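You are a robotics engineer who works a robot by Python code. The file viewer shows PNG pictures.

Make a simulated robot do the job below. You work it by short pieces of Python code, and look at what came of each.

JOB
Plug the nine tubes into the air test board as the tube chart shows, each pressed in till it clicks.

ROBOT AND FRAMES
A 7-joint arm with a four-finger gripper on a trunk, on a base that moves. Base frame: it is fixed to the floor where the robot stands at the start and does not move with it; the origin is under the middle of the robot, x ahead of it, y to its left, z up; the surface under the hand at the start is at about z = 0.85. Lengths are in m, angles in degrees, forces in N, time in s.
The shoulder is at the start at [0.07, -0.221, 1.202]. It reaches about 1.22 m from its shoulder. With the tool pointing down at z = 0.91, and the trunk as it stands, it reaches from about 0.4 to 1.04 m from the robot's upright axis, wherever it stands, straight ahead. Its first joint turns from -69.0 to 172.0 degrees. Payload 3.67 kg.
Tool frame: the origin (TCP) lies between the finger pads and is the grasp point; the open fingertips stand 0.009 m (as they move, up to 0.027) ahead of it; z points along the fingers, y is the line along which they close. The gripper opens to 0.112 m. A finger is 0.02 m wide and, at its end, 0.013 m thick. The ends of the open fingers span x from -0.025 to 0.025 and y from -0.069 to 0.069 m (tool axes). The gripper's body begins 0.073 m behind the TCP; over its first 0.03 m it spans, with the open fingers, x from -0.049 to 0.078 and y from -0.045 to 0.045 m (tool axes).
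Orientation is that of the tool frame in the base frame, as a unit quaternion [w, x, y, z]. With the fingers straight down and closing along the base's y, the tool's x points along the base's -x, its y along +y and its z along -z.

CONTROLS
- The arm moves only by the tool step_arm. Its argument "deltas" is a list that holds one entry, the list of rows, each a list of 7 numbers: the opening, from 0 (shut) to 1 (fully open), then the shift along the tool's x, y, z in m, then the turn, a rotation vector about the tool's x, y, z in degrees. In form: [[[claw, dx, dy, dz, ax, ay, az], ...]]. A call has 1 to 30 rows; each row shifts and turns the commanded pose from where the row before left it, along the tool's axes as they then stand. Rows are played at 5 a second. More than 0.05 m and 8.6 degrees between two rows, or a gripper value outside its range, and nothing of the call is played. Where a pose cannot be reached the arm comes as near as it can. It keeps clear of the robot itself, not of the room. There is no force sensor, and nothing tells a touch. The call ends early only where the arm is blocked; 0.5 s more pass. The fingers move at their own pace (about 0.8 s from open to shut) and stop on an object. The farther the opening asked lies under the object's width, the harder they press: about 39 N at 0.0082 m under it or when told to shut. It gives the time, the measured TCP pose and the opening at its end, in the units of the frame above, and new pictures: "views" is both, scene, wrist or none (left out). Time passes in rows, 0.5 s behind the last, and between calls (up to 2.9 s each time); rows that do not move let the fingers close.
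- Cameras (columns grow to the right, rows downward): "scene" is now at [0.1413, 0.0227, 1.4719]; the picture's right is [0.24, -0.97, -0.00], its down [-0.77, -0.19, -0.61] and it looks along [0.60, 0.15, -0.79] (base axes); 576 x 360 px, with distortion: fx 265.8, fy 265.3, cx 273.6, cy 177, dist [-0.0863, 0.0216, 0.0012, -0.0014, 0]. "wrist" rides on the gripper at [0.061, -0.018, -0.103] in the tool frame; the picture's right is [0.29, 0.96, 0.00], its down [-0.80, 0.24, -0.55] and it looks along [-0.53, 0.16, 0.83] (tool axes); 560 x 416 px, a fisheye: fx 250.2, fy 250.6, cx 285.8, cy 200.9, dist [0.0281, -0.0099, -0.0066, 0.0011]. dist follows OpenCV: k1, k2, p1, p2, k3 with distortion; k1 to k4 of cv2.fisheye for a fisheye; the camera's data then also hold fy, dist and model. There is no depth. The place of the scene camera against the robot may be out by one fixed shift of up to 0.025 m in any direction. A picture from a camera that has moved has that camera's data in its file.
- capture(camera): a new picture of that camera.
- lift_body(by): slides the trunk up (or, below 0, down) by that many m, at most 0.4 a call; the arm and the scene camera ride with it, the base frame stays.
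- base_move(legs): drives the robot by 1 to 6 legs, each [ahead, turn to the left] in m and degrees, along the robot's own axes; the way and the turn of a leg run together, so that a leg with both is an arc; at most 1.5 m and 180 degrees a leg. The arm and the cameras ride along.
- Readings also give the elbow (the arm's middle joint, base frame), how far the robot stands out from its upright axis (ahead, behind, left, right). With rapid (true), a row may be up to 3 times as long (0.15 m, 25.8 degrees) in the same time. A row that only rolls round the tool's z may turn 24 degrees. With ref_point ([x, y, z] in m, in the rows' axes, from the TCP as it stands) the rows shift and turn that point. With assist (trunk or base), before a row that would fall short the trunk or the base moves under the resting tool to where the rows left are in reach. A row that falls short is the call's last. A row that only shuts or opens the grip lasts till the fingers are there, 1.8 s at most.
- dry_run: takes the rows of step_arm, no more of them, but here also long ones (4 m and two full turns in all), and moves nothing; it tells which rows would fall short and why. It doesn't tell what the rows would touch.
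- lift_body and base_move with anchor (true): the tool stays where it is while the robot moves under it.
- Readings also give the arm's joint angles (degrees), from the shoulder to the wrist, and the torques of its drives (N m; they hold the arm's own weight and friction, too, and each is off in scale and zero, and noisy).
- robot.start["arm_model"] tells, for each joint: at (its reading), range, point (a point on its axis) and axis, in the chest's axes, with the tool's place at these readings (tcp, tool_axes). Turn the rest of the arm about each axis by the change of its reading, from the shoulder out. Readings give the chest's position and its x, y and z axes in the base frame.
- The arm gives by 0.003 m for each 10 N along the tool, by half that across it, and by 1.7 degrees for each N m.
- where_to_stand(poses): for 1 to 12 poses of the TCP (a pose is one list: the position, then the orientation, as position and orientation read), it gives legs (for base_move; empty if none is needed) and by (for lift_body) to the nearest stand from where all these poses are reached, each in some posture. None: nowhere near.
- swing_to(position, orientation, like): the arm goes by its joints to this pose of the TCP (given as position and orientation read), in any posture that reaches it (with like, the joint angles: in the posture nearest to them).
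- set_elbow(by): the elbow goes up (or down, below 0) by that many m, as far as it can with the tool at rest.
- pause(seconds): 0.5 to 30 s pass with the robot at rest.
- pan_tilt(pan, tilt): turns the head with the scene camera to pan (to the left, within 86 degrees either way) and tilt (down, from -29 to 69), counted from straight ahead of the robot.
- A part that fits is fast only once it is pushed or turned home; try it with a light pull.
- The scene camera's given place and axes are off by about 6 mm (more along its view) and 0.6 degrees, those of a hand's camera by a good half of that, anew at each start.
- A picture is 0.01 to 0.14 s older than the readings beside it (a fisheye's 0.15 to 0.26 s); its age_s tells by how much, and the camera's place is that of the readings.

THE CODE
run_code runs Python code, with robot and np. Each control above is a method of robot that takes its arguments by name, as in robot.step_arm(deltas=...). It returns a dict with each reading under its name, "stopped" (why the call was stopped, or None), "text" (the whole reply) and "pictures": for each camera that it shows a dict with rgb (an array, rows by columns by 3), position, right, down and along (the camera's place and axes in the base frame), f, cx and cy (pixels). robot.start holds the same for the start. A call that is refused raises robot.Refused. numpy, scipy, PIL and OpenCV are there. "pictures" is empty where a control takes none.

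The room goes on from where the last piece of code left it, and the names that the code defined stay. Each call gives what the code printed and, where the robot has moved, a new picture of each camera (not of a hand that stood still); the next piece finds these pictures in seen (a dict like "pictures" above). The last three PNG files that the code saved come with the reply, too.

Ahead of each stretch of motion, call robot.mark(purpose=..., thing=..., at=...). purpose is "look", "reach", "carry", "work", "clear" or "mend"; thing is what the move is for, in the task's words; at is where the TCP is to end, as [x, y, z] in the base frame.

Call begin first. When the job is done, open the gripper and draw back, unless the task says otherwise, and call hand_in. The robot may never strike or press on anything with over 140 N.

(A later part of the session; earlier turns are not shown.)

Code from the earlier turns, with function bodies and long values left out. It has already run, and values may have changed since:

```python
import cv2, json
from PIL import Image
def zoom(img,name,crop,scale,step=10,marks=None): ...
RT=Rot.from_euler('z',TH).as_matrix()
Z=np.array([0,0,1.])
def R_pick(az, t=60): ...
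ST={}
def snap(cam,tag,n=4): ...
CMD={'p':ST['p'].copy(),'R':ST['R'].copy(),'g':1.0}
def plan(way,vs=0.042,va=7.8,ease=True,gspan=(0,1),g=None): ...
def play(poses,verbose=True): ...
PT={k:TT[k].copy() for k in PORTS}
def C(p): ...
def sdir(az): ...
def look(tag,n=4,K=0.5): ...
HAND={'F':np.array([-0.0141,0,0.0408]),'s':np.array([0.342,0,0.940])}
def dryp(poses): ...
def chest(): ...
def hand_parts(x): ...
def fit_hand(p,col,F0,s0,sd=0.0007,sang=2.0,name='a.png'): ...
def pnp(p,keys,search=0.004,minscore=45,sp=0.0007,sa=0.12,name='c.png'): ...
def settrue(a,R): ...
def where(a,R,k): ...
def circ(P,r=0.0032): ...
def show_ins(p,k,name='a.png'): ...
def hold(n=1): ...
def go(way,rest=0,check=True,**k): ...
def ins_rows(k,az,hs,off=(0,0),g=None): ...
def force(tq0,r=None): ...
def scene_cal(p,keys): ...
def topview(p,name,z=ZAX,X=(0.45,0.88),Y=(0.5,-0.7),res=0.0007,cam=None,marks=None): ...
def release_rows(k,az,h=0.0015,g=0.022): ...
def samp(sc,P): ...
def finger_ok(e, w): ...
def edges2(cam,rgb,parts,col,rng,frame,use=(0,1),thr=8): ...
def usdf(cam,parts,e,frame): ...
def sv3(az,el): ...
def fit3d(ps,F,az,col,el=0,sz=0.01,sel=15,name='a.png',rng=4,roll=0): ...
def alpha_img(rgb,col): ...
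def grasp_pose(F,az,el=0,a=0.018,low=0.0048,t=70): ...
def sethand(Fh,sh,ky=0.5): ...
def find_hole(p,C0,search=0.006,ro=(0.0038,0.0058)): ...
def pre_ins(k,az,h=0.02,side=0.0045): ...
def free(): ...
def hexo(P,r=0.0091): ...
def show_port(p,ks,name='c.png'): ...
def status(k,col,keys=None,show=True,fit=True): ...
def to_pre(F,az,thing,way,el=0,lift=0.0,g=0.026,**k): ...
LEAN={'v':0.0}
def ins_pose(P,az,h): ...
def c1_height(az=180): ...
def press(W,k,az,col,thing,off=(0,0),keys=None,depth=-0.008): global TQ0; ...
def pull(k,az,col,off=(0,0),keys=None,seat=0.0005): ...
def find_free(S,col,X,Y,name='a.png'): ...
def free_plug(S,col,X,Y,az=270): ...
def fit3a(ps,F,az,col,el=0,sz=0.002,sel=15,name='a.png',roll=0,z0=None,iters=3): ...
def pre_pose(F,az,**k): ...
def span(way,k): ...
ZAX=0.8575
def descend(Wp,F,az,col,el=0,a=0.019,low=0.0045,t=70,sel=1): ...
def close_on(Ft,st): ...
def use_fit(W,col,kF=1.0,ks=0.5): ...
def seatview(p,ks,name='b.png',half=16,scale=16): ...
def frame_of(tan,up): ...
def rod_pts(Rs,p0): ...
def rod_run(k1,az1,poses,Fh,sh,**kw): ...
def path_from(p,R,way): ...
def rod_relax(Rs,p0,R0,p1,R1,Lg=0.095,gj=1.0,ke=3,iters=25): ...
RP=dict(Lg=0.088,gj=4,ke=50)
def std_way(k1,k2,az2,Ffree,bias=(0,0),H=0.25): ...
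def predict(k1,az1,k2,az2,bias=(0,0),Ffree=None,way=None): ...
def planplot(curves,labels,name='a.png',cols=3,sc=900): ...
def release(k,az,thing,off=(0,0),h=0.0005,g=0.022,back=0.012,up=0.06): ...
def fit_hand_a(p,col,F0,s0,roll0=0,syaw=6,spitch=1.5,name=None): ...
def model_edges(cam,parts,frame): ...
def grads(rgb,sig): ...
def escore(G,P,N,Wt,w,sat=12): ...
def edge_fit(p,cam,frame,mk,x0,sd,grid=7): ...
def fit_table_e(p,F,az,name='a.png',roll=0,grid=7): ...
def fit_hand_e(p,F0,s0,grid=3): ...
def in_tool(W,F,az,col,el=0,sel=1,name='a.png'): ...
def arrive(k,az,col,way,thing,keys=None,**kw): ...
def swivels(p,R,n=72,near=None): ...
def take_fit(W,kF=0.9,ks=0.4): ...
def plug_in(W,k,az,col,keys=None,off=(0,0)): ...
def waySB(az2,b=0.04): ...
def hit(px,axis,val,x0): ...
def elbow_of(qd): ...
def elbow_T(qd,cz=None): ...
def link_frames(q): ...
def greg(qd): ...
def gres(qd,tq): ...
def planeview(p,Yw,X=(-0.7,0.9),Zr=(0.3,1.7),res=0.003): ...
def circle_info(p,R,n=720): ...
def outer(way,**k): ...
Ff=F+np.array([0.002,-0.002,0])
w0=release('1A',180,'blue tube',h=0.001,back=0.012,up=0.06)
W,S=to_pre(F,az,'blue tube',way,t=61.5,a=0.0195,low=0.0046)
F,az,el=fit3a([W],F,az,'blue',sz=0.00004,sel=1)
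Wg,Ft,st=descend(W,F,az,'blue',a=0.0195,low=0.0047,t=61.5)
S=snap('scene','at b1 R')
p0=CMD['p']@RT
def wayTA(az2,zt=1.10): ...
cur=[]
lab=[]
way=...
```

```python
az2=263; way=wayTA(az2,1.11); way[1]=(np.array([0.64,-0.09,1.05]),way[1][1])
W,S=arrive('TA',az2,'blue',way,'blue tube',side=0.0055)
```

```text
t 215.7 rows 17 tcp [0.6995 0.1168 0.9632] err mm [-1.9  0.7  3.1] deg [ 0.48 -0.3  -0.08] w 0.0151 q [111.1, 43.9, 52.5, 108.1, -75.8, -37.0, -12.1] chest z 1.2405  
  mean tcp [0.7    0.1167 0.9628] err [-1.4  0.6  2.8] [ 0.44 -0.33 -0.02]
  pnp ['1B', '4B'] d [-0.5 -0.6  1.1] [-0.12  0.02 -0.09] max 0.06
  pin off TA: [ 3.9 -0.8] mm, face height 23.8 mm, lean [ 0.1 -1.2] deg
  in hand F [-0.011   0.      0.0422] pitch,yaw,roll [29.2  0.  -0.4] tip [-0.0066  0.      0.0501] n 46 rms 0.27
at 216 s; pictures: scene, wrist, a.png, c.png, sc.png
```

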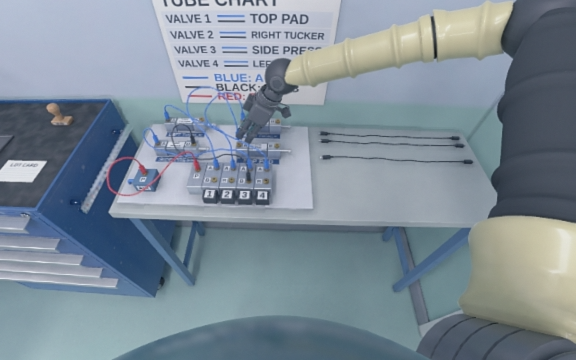

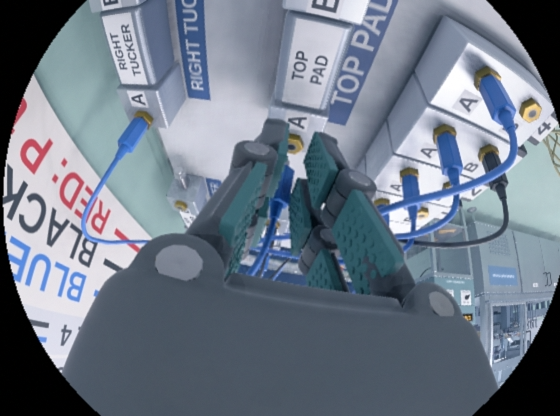

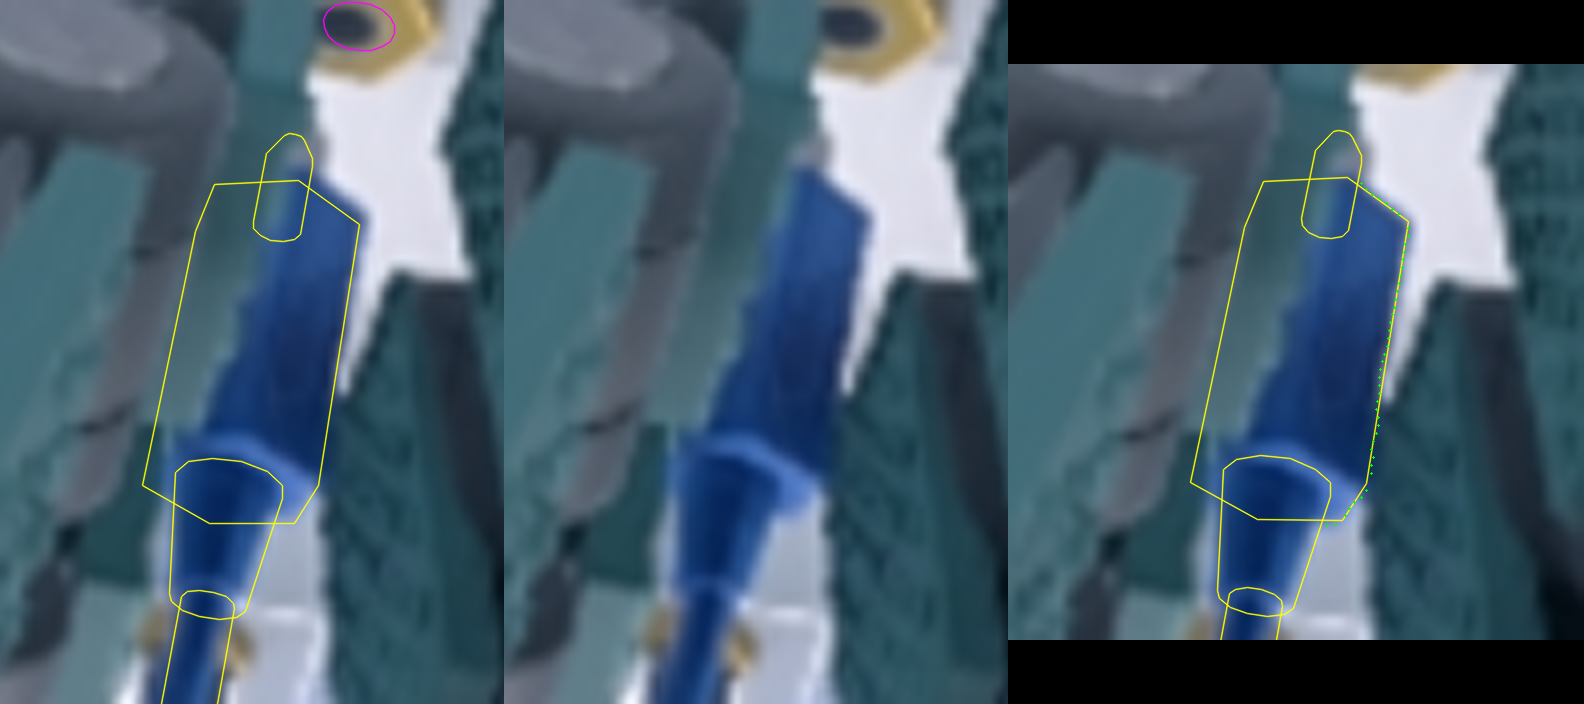

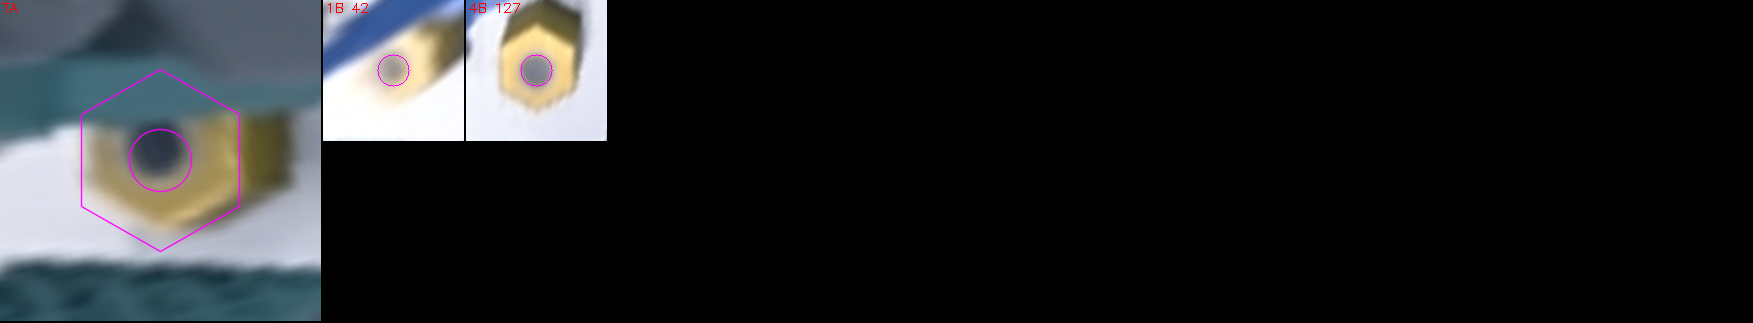

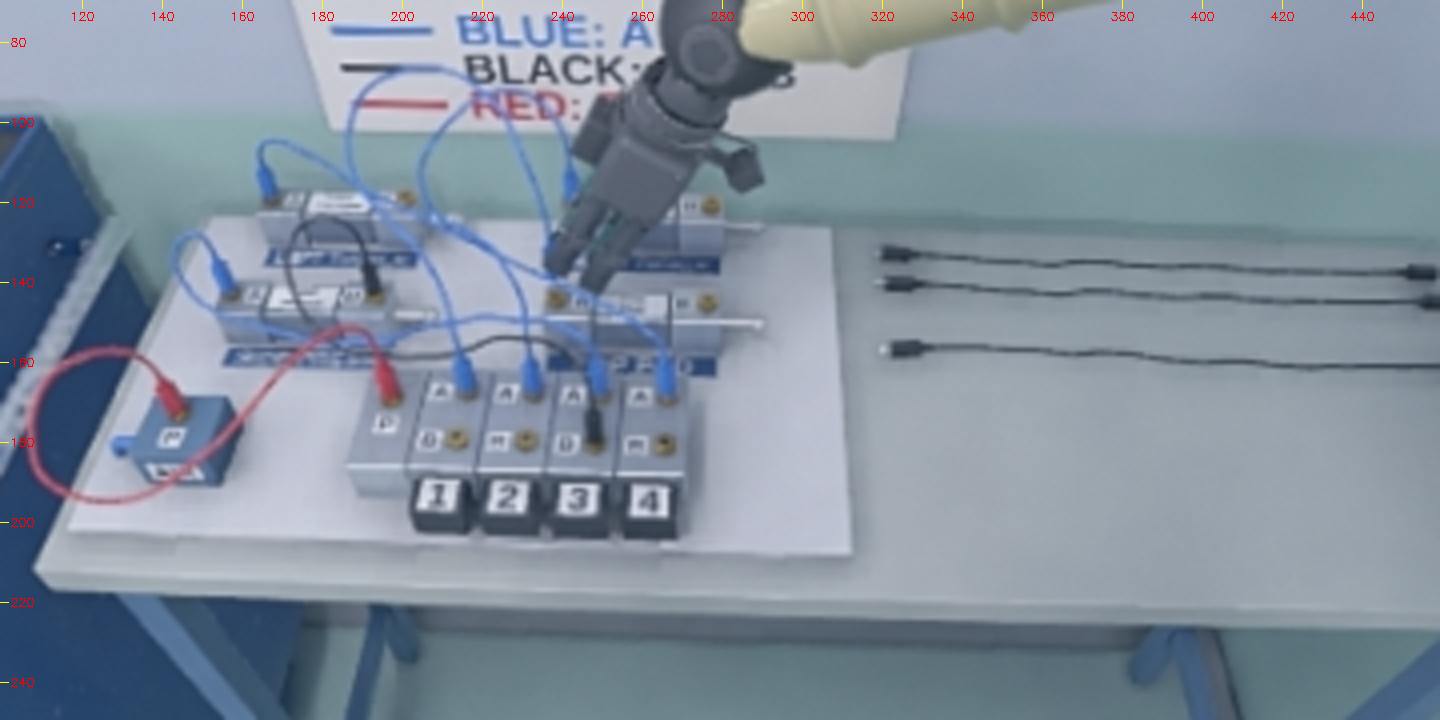

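```python
a,R=pnp(W,['TA','4B','1B','LB'],minscore=38,search=0.004,sp=0.002); where(a,R,'TA')
im=np.array(Image.open('c.png')); show_port(W,['TA']); im2=np.array(Image.open('c.png'))
Image.fromarray(im).save('b.png')
Fe,se,ime=fit_hand_e(W,HAND['F'],HAND['s']); Image.fromarray(ime).save('a.png')
```

```text
  drop 1B 0.52
  pnp ['TA', '4B'] d [-1.2 -0.5  0.5] [-0.02  0.04 -0.02] max 0.01
  pin off TA: [ 3.  -0.4] mm, face height 23.4 mm, lean [ 0.1 -1.1] deg
  in hand(e) F [-0.0113 -0.0003  0.0422] pitch,yaw,roll [28.9  0.1 -0.7] tip [-0.007  -0.0003  0.0501] score 63.0
at 216 s; pictures: c.png, b.png, a.png
```

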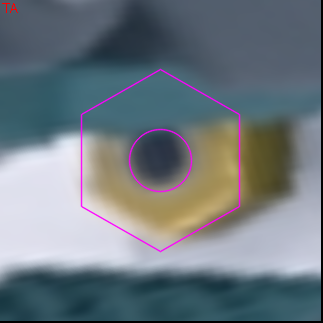

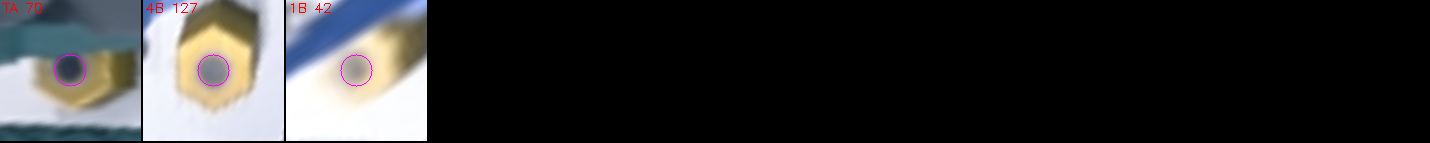

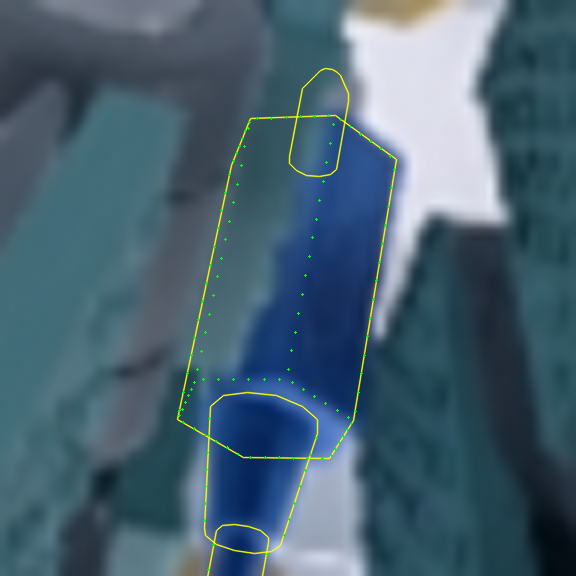

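```python
fit=(0.5*(W['fit'][0]+Fe),0.5*(W['fit'][1]+se))
W2=look('pre TA 2',K=0); a2,R2=pnp(W2,['TA','4B'],minscore=38,search=0.004,sp=0.002); where(a2,R2,'TA')
assert np.linalg.norm(a2-a)<0.0012
W2['fit']=fit; take_fit(W2); print(c1_height())
d=plug_in(W2,'TA',az2,'blue')
S=snap('scene','TA in'); zoom(S['rgb'],'sc.png',(100,70,460,250),4,20)
```

```text
mean tcp [0.7    0.1167 0.9628] err [-0.7  0.3  1.4] [ 0.22 -0.16 -0.01]
  pnp ['TA', '4B'] d [-1.4 -0.4  0.4] [-0.02  0.04 -0.02] max 0.01
  pin off TA: [ 2.9 -0.4] mm, face height 23.3 mm, lean [ 0.1 -1.1] deg
[-39.08084597   0.134593    -3.23427273]
t 218.1 rows 11 tcp [0.6975 0.1174 0.942 ] err mm [1.6 0.2 9.4] deg [ 0.98 -0.32 -0.21] w 0.0151 q [108.9, 43.7, 52.2, 107.7, -77.3, -35.0, -11.8] chest z 1.2426  
  mean tcp [0.6984 0.117  0.9409] err [ 2.5 -0.2  8.3] [ 0.88 -0.23 -0.16]
  pnp ['4B'] d [-0.9 -1.   0.9] [-0.01  0.02  0.02] max 0.01
  >> face off TA: [ 1.8 -0.7  1.7] mm  force 18.2
t 219.2 rows 5 tcp [0.6976 0.1165 0.9419] err mm [ 1.7 -0.8 -3.9] deg [-0.47  0.12 -0.14] w 0.0151 q [109.7, 43.1, 51.7, 107.7, -77.0, -36.1, -11.3] chest z 1.242  
  mean tcp [0.6985 0.1168 0.941 ] err [ 2.6 -0.5 -4.8] [-0.44  0.15 -0.13]
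  pnp ['4B'] d [-1.  -0.2  1.6] [0.   0.03 0.01] max 0.0
  >> face off TA: [ 1.5 -0.8  1.7] mm  force -4.0
at 219 s; pictures: scene, wrist, a.png, b.png, sc.png
```

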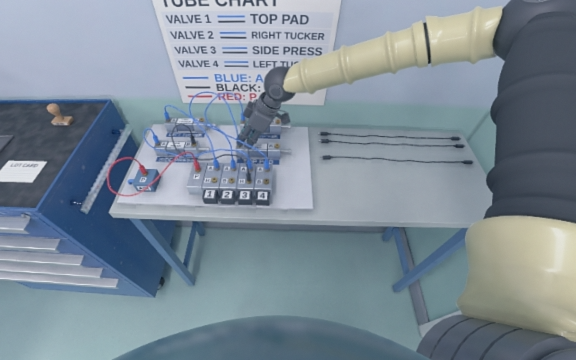

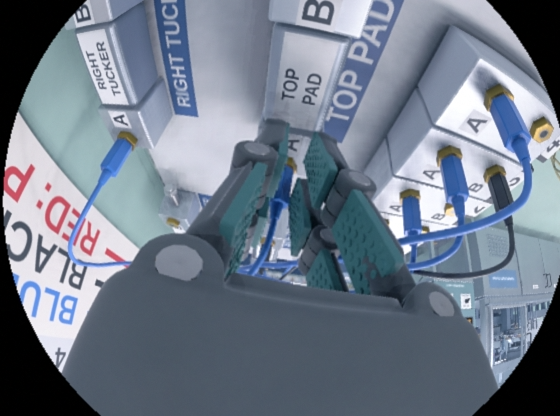

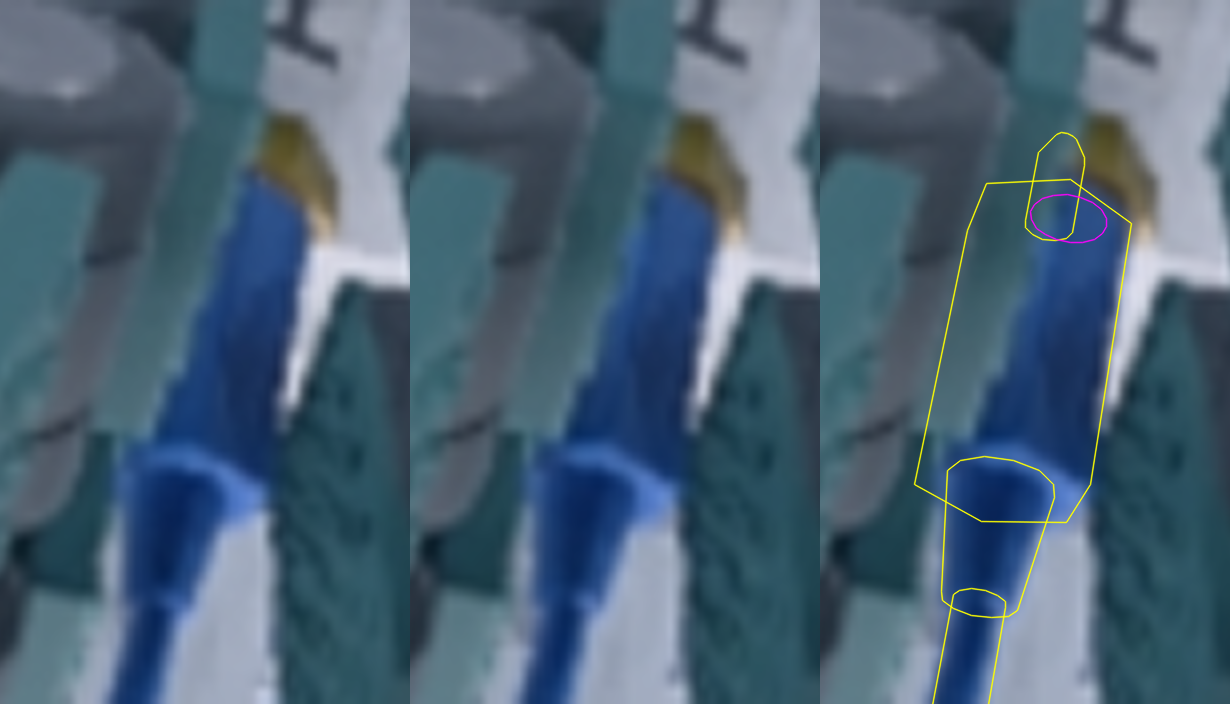

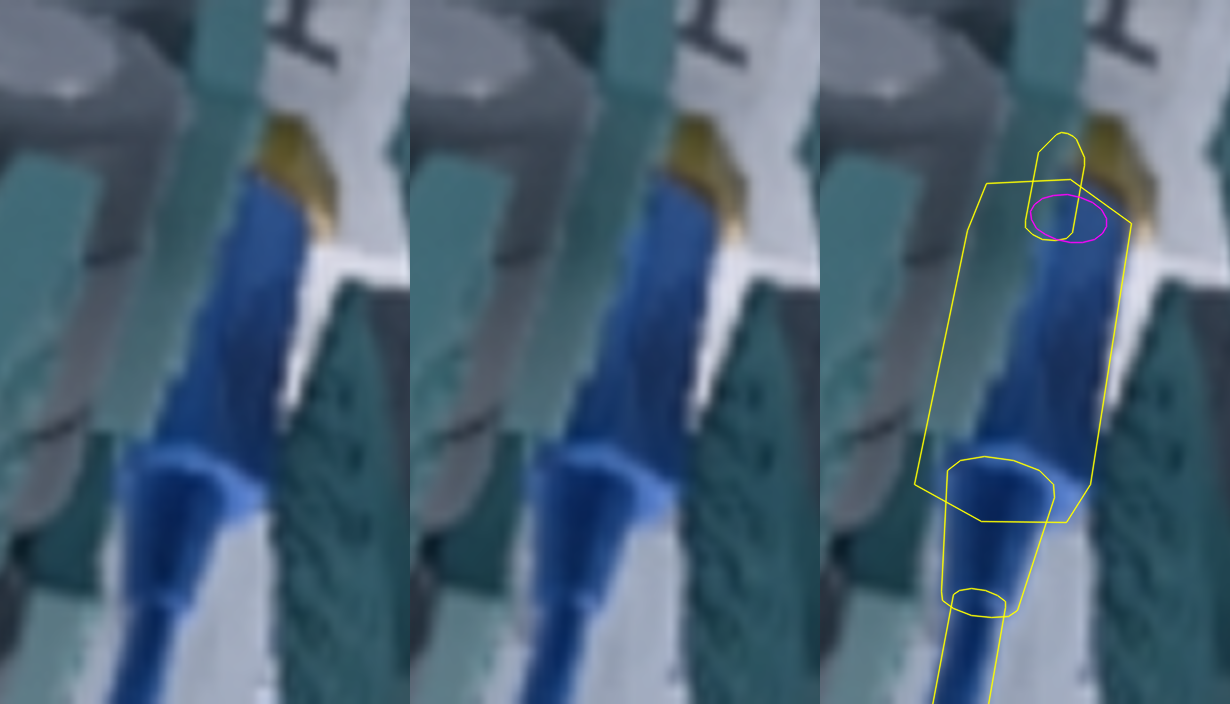

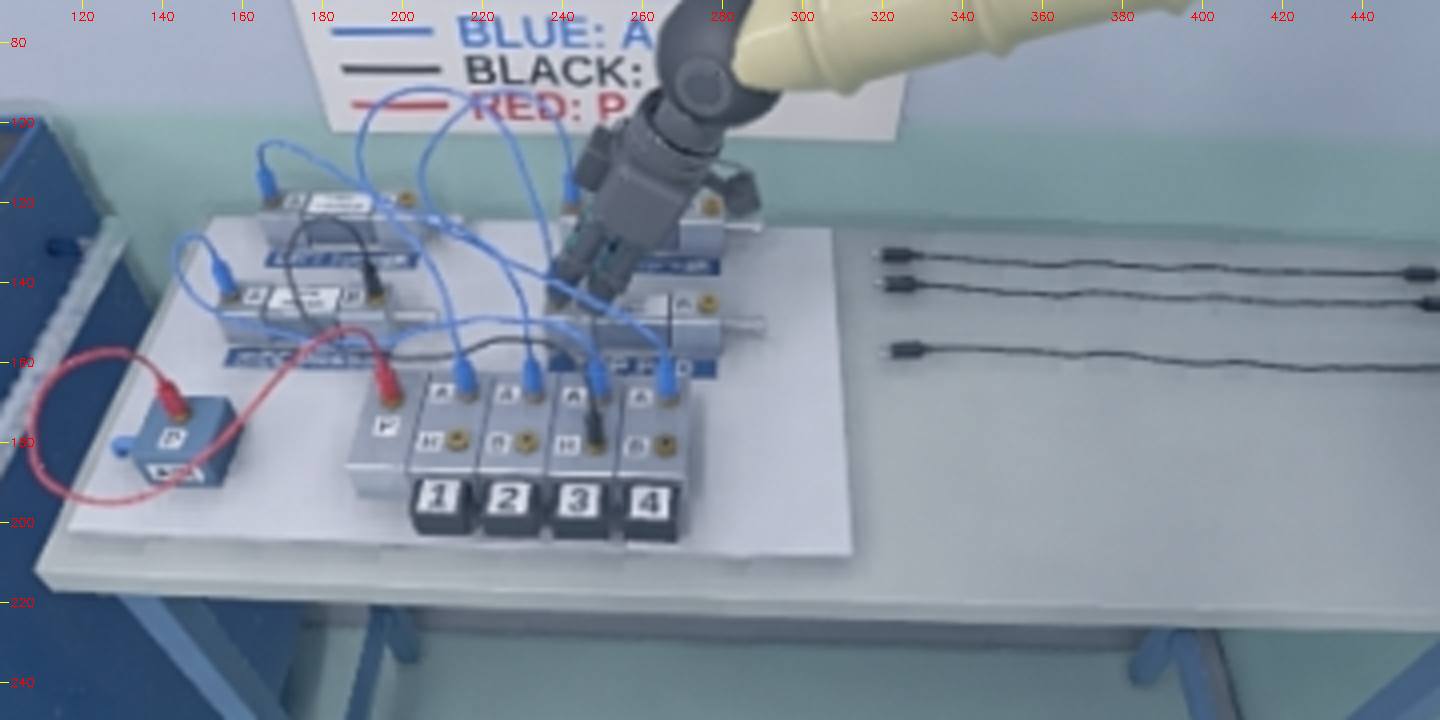

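```python
F=np.array([0.699,-0.128,ZAX]); az=92
w0=release('TA',az2,'blue tube',h=0.0012,back=0.006,up=0.06)
c,Rc=chest()
way=[w0,(np.array([0.675,0.02,1.045]),R_pick(222,-16)),(np.array([0.665,-0.05,1.06]),R_pick(165,8)),(np.array([0.685,-0.125,1.02]),R_pick(120,38)),(np.array([0.698,-0.17,0.955]),R_pick(98,61))]
full=way+[pre_pose(F,az,t=70,a=0.0185,low=0.0046)]
o=outer(full); print(dryp(plan(full)),len(o),(o[:,0]*1e3).round(0))
assert o[:,0].min()>-0.668
W,S=to_pre(F,az,'black tube',way,t=70,a=0.0185,low=0.0046)
print('elbow',elbow_T(ST['r']['joint angles']).round(3))
F,az,im=fit_table_e(W,F,az)
Image.fromarray(cv2.resize(W['rgb'][0:210,230:500],None,fx=5,fy=5,interpolation=cv2.INTER_CUBIC)).save('b.png')
zoom(S['rgb'],'sc.png',(100,70,460,250),4,20)
```

```text
t 220.2 rows 1 tcp [0.6973 0.1187 0.9403] err mm [ 1.4  1.4 -1.5] deg [-0.47  0.12 -0.14] w 0.0217 q [109.6, 42.9, 51.6, 107.6, -76.9, -35.9, -11.2] chest z 1.2433  
every row is in reach 29 [-446. -466. -476. -482. -485. -486. -486. -485. -485. -486. -486. -486.
 -488. -490. -492. -498. -511. -524. -537. -549. -561. -573. -584. -598.
 -610. -620. -629. -635. -636.]
t 227.5 rows 30 tcp [ 0.697  -0.1957  0.9123] err mm [-2.2 -4.2  0.4] deg [-0.18 -0.1  -0.08] w 0.0258 q [103.8, 77.2, 44.1, 98.1, -1.4, -49.6, 63.9] chest z 1.2408  
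t 228.3 rows 1 tcp [ 0.6982 -0.1939  0.9128] err mm [-1.  -2.3  0.9] deg [-0.21 -0.04 -0.16] w 0.0258 q [103.7, 77.0, 44.1, 98.1, -1.2, -49.5, 63.8] chest z 1.2408  
  mean tcp [ 0.6983 -0.1932  0.9125] err [-0.9 -1.6  0.6] [-0.23  0.04 -0.09]
elbow [ 0.363 -0.62   1.251]
  plug(e) [ 0.7    -0.1275] az,roll [97.3  3.5] score 85.6
at 228 s; pictures: scene, wrist, a.png, b.png, sc.png
```

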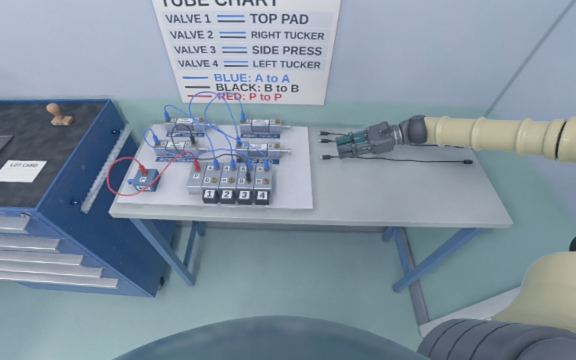

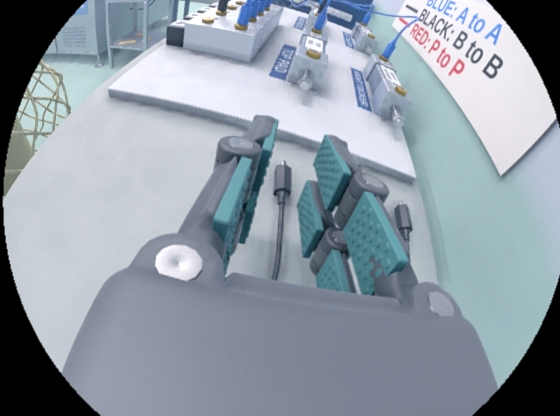

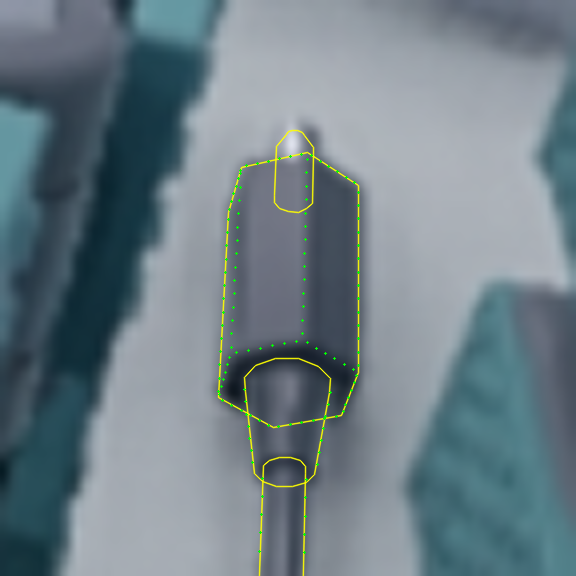

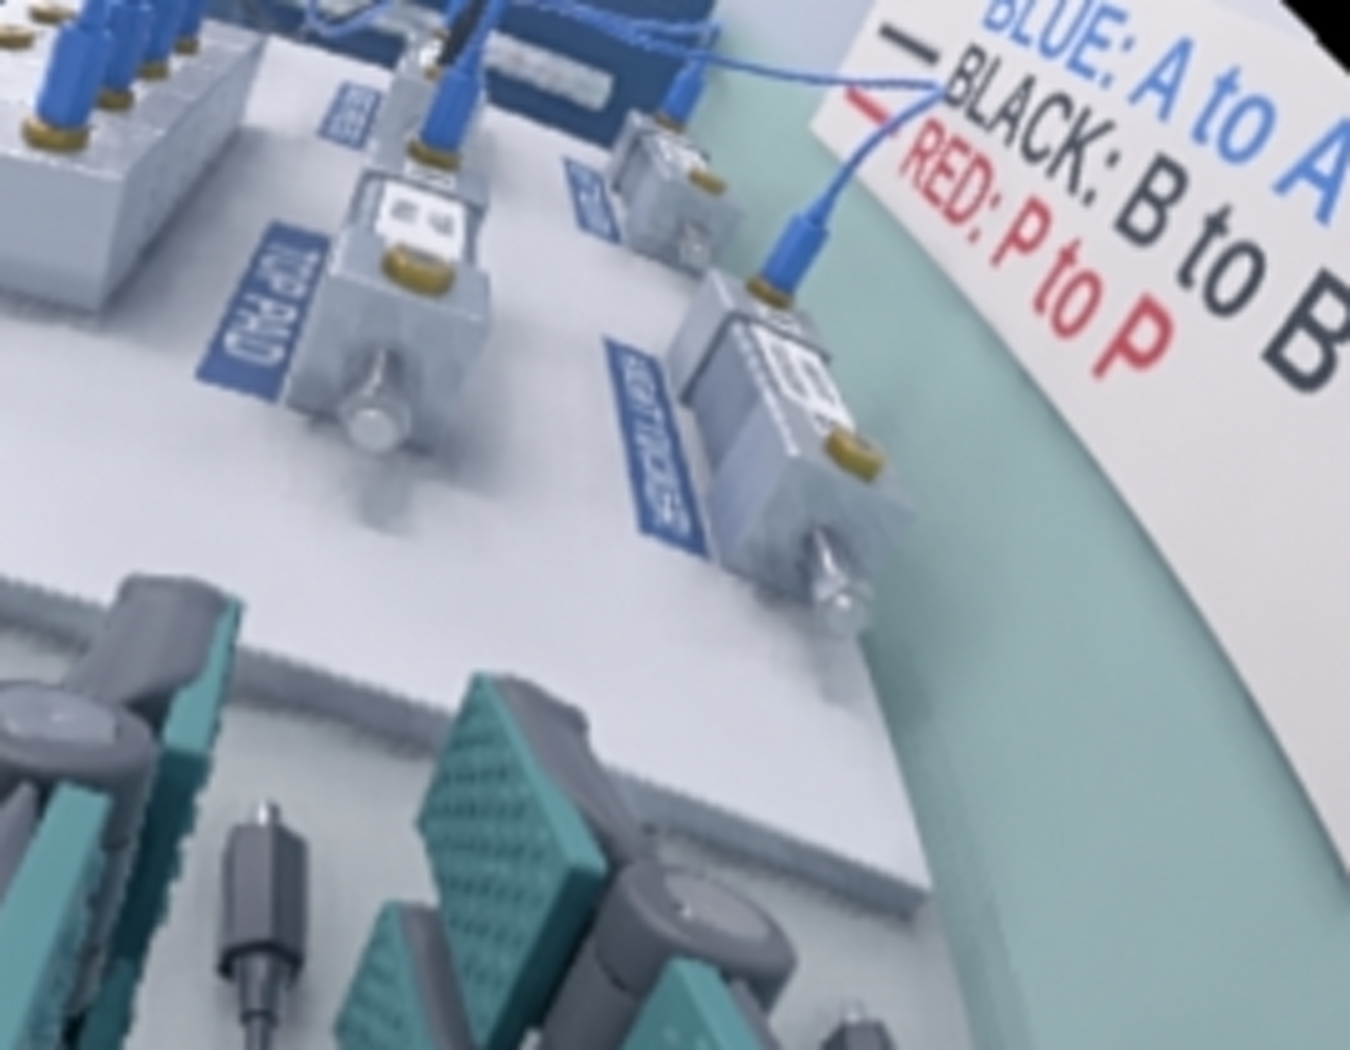

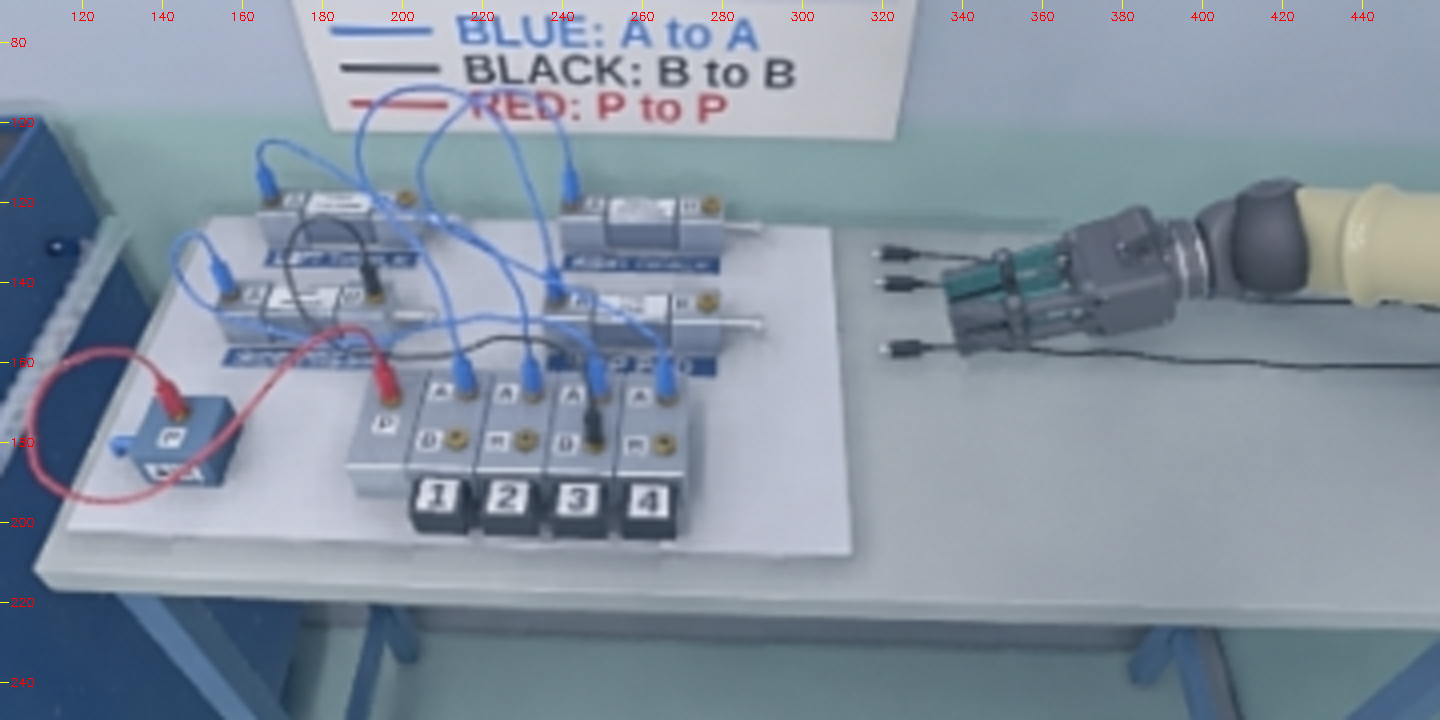

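```python
Wk2=W; Sk2=S
Wg,Ft,st=descend(W,F,az,'black',a=0.0185,low=0.0047,t=70)
print('elbow',elbow_T(ST['r']['joint angles']).round(3))
```

```text
t 229.9 rows 6 tcp [ 0.704  -0.1637  0.8871] err mm [-0.5 -1.2  1.6] deg [ 0.09  0.14 -0.18] w 0.0223 q [98.9, 71.2, 45.7, 94.3, 1.6, -52.8, 59.6] chest z 1.2394  
  mean tcp [ 0.7035 -0.1631  0.8873] err [-1.  -0.5  1.7] [ 0.08  0.16 -0.13]
  plug(e) [ 0.7    -0.1291] az,roll [95.9  3.5] score 83.5
  F in tool [-0.0155  0.0003  0.042 ] s [0.34  0.021 0.94 ] C0 z 0.8537
elbow [ 0.406 -0.589  1.248]
at 230 s; pictures: scene, wrist, g.png
```

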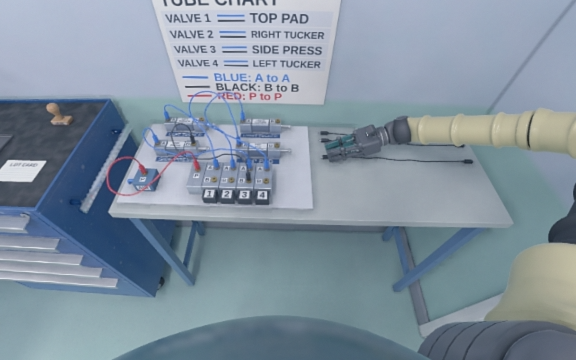

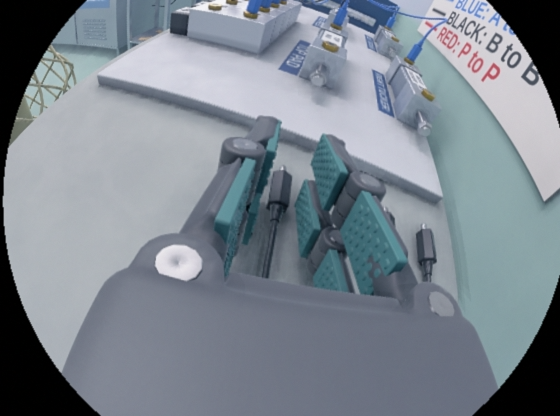

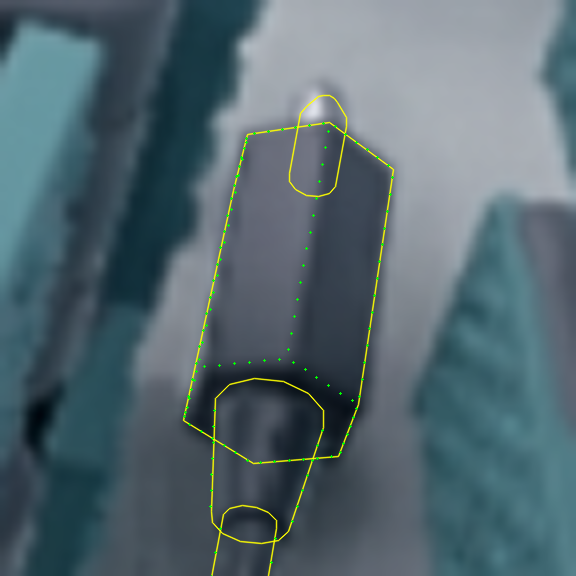

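```python
dz=0.0011
play([(CMD['g'],CMD['p']-dz*Z,CMD['R'])])
Wg2=look('at plug 2',K=0); Wg2['d']=Wg['d']; Ft2,st2=in_tool(Wg2,F,az,'black')
print(Ft+ (RT.T@CMD['R']).T@(dz*Z))
```

```text
t 230.5 rows 1 tcp [ 0.7048 -0.1626  0.8859] err mm [ 0.3 -0.1  1.5] deg [ 0.09  0.14 -0.18] w 0.0223 q [98.8, 71.0, 45.8, 94.2, 1.7, -52.8, 59.5] chest z 1.2394  
  mean tcp [ 0.7052 -0.1624  0.886 ] err [0.7 0.1 1.6] [ 0.05  0.15 -0.11]
  plug(e) [ 0.7019 -0.1284] az,roll [95.9  3.1] score 84.8
  F in tool [-0.0143  0.0005  0.0416] s [0.341 0.021 0.94 ] C0 z 0.8524
[-0.01450577  0.00028105  0.04159061]
at 230 s; pictures: scene, wrist, g.png
```

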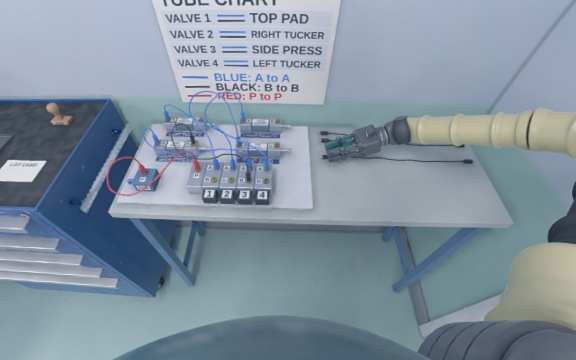

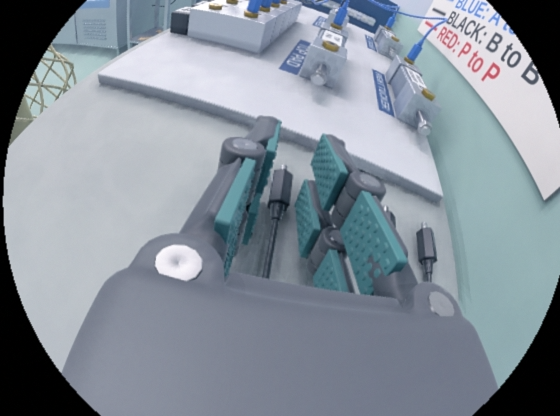

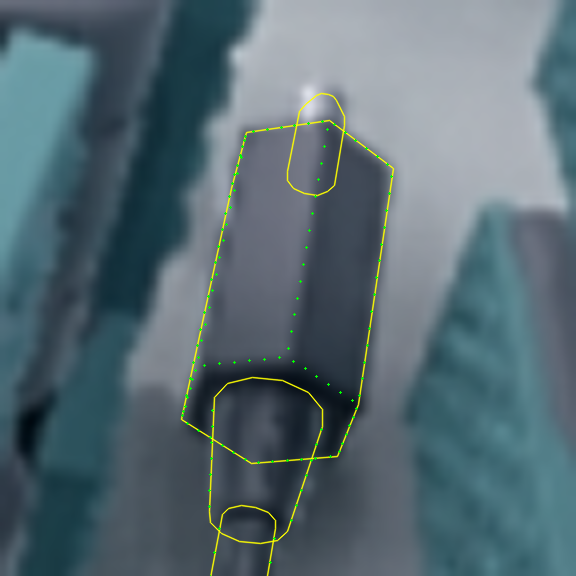

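```python
Wg2=look('at plug 3',K=0); Wg2['d']=Wg['d']; Ft2,st2=in_tool(Wg2,F,az,'black')
close_on(0.5*(Ft2+Ft+(RT.T@CMD['R']).T@(dz*Z)),st2); p0=CMD['p']@RT; LEAN['v']=1.0
way=[(p0+np.array([-0.003,0.004,0.045]),R_pick(az+1,57)),(np.array([0.635,-0.10,1.0]),R_pick(120,28)),(np.array([0.555,0.0,1.035]),R_pick(163,-6)),(np.array([0.529,0.043,1.01]),R_pick(179,-18))]
full=way+[pre_ins('4B',180,side=0.006)]; o=outer(full); print(o[:,0].min(),len(o))
W,S=arrive('4B',180,'black',way,'black tube',side=0.006)
```

```text
mean tcp [ 0.7052 -0.1624  0.886 ] err [0.7 0.1 1.6] [ 0.05  0.15 -0.11]
  plug(e) [ 0.7019 -0.1284] az,roll [95.9  3.4] score 85.1
  F in tool [-0.0143  0.0005  0.0416] s [0.341 0.021 0.94 ] C0 z 0.8524
t 231.1 rows 1 tcp [ 0.7047 -0.163   0.8857] err mm [ 0.2 -0.5  1.3] deg [0.02 0.13 0.  ] w 0.0149 q [98.7, 71.0, 45.8, 94.2, 1.8, -52.9, 59.4] chest z 1.2394  
-0.6200464220925564 18
t 235.4 rows 20 tcp [0.53   0.0473 0.9652] err mm [0.2 1.  2.4] deg [0.21 0.37 0.19] w 0.0149 q [133.4, 23.5, 30.5, 135.0, -106.7, -45.0, 122.3] chest z 1.2393  
  mean tcp [0.5308 0.0473 0.9644] err [1.  1.  1.5] [0.21 0.32 0.23]
  pnp ['1B', '2B'] d [-0.   0.8 -0.8] [ 0.04  0.01 -0.06] max 0.13
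  pin off 4B: [ 0.7 -4. ] mm, face height 20.6 mm, lean [-1.3  0.2] deg
  in hand(e) F [-0.014  -0.0004  0.0418] pitch,yaw,roll [20.1  0.3  1. ] tip [-0.0109 -0.0003  0.0503] score 66.4
at 235 s; pictures: scene, wrist, a.png, c.png, sc.png
```

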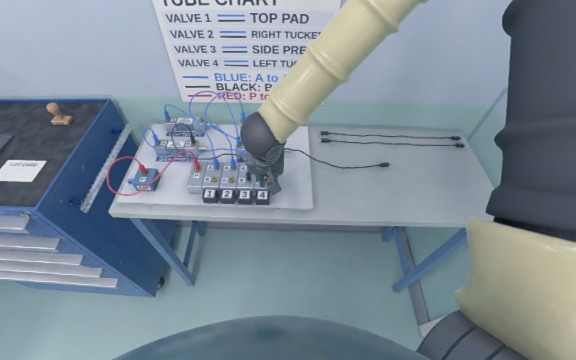

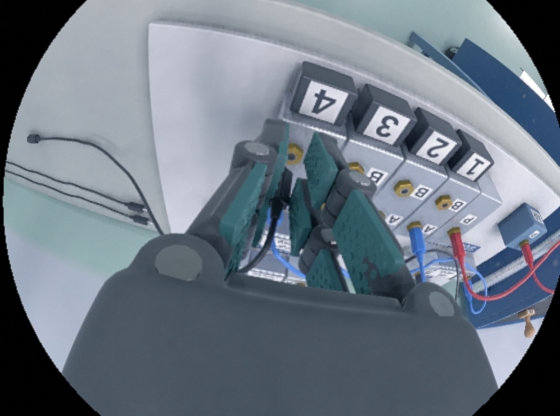

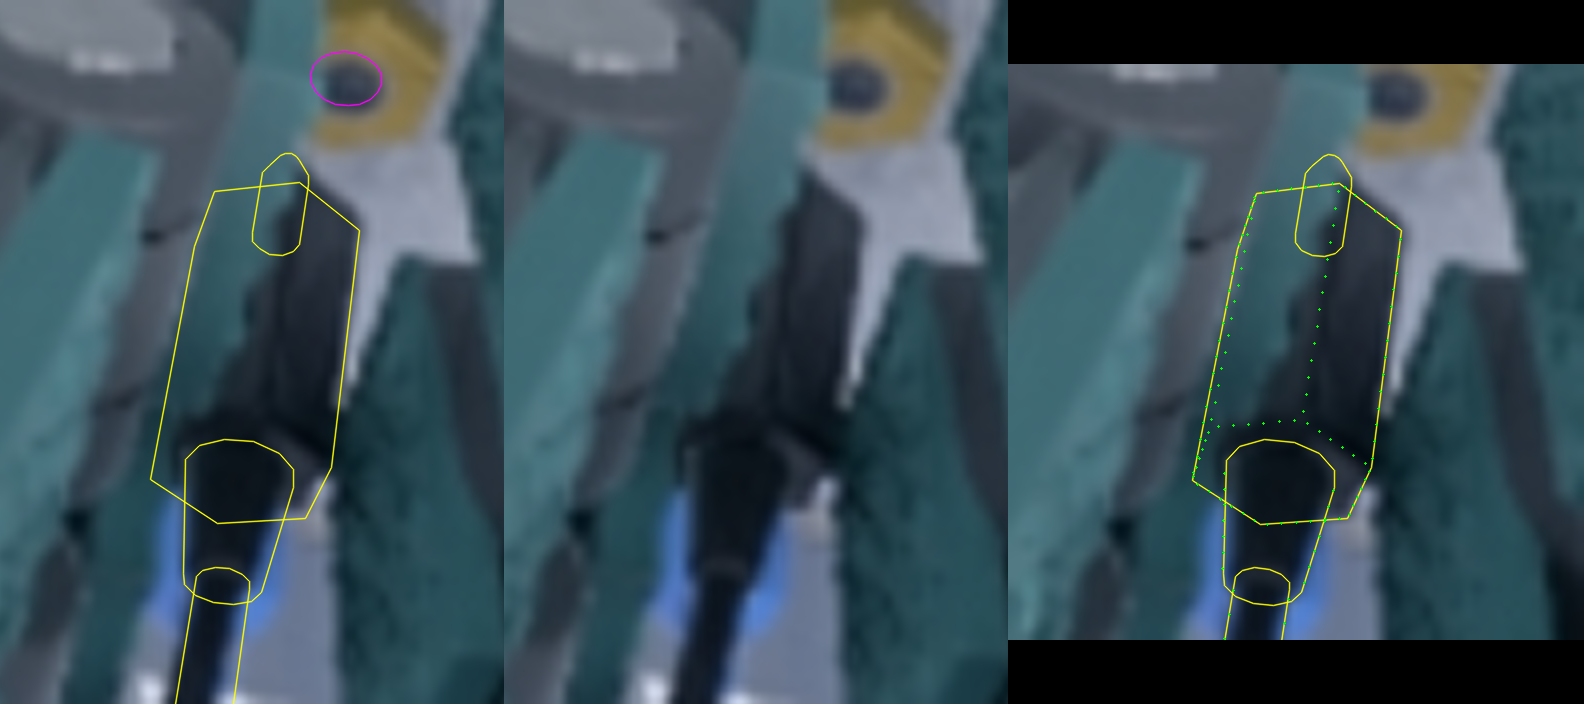

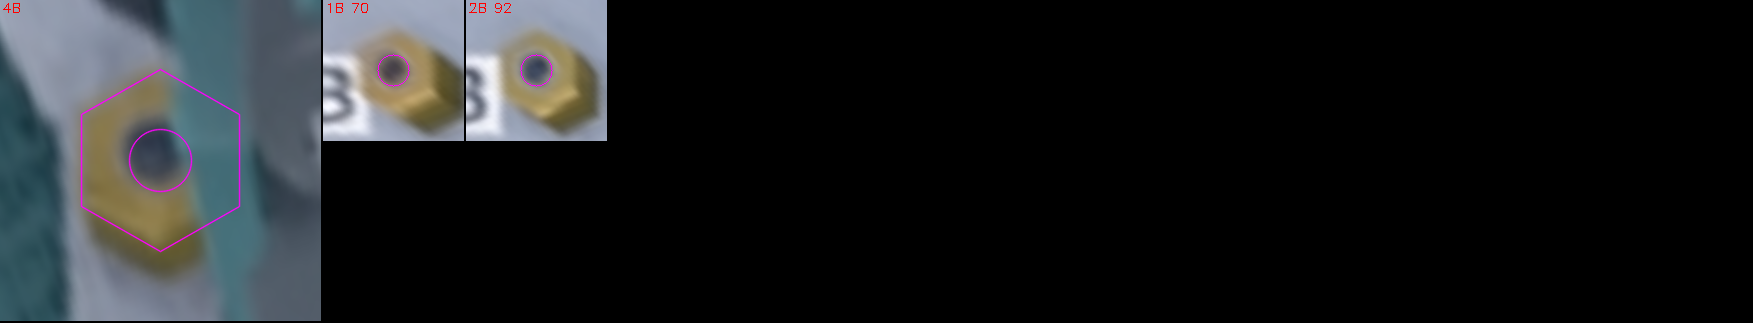

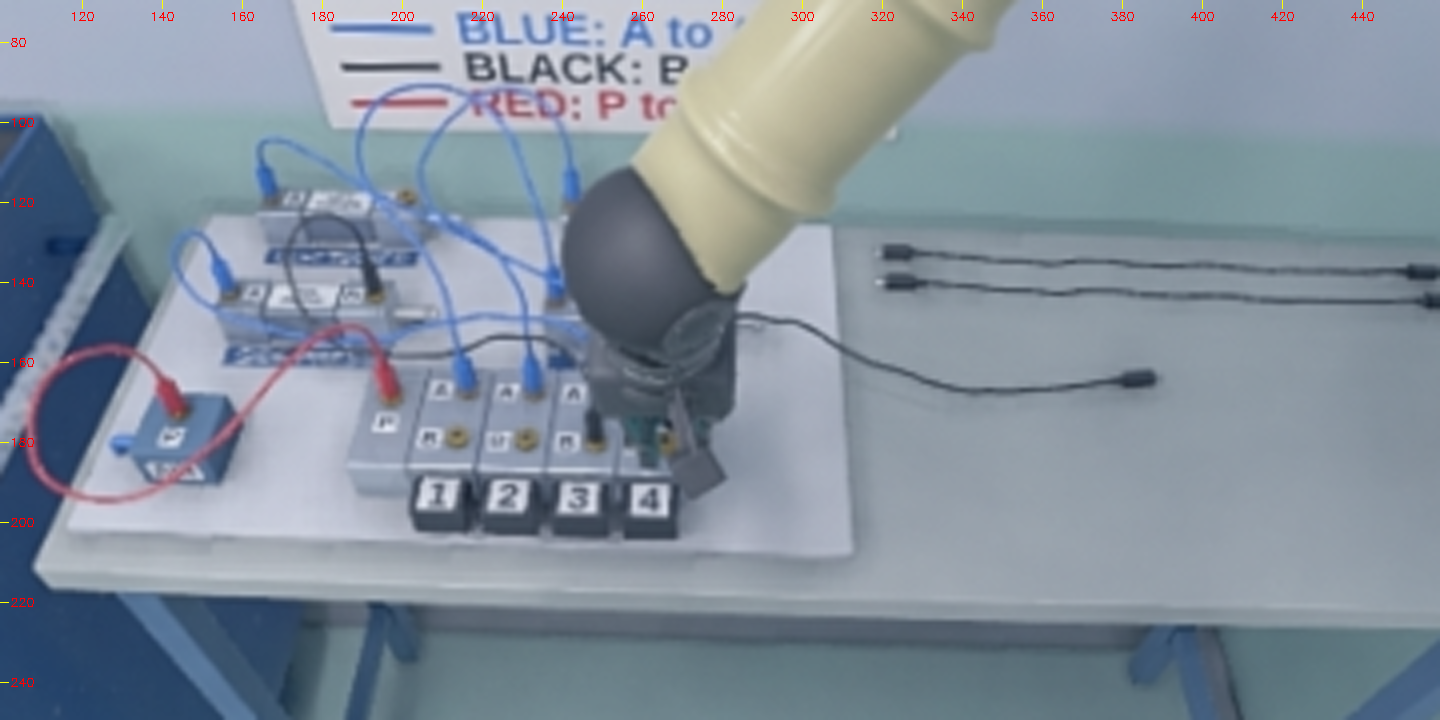

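```python
fit=W['fit']
W=look('pre 4B 2',K=0); a,R=pnp(W,['4B','1B','2B'],minscore=42,search=0.004,sp=0.002); where(a,R,'4B'); W['fit']=fit
assert '4B' in W['obs']
take_fit(W); HAND['F']=HAND['F']+np.array([0.0002,0,0.0002])
d=plug_in(W,'4B',180,'black')
S=snap('scene','4B in'); zoom(S['rgb'],'sc.png',(100,70,460,250),4,20)
F,az=free_plug(S,'black',(0.60,0.73),(-0.26,-0.42),az=278)
```

```text
mean tcp [0.5308 0.0473 0.9644] err [0.5 0.5 0.8] [0.1  0.16 0.12]
  pnp ['4B', '1B', '2B'] d [-1.8  0.1  0.3] [ 0.07  0.01 -0.36] max 0.15
  pin off 4B: [-1.  -5.2] mm, face height 21.7 mm, lean [-1.3  0.3] deg
t 237.6 rows 11 tcp [0.5298 0.0526 0.9438] err mm [-0.3  0.   8.4] deg [-0.27 -1.47  0.17] w 0.0149 q [130.4, 21.9, 30.7, 134.5, -111.8, -46.7, 127.3] chest z 1.2398  
  mean tcp [0.5302 0.0525 0.9434] err [ 0.1 -0.1  8. ] [-0.24 -1.47  0.22]
  pnp ['1B', '2B'] d [-0.6 -0.4  1. ] [ 0.02 -0.    0.03] max 0.03
  >> face off 4B: [ 0.4 -0.4  1.7] mm  force 21.0
t 238.7 rows 5 tcp [0.5318 0.0522 0.9464] err mm [ 1.7 -0.3 -2.2] deg [-0.05  0.51  0.35] w 0.0149 q [131.1, 22.3, 30.5, 134.0, -108.6, -45.0, 124.2] chest z 1.2401  
  mean tcp [0.5317 0.0518 0.9458] err [ 1.6 -0.8 -2.9] [-0.07  0.49  0.35]
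  pnp ['1B', '2B'] d [-0.5  0.6 -0.2] [0.01 0.01 0.01] max 0.01
  >> face off 4B: [ 0.8 -0.   1.9] mm  force -10.4
  plug black [ 0.6732 -0.3391  0.8575] az,el,roll [ 2.775e+02  0.000e+00 -2.000e-01] rms 0.1
at 239 s; pictures: scene, wrist, b.png, sc.png, a.png
```

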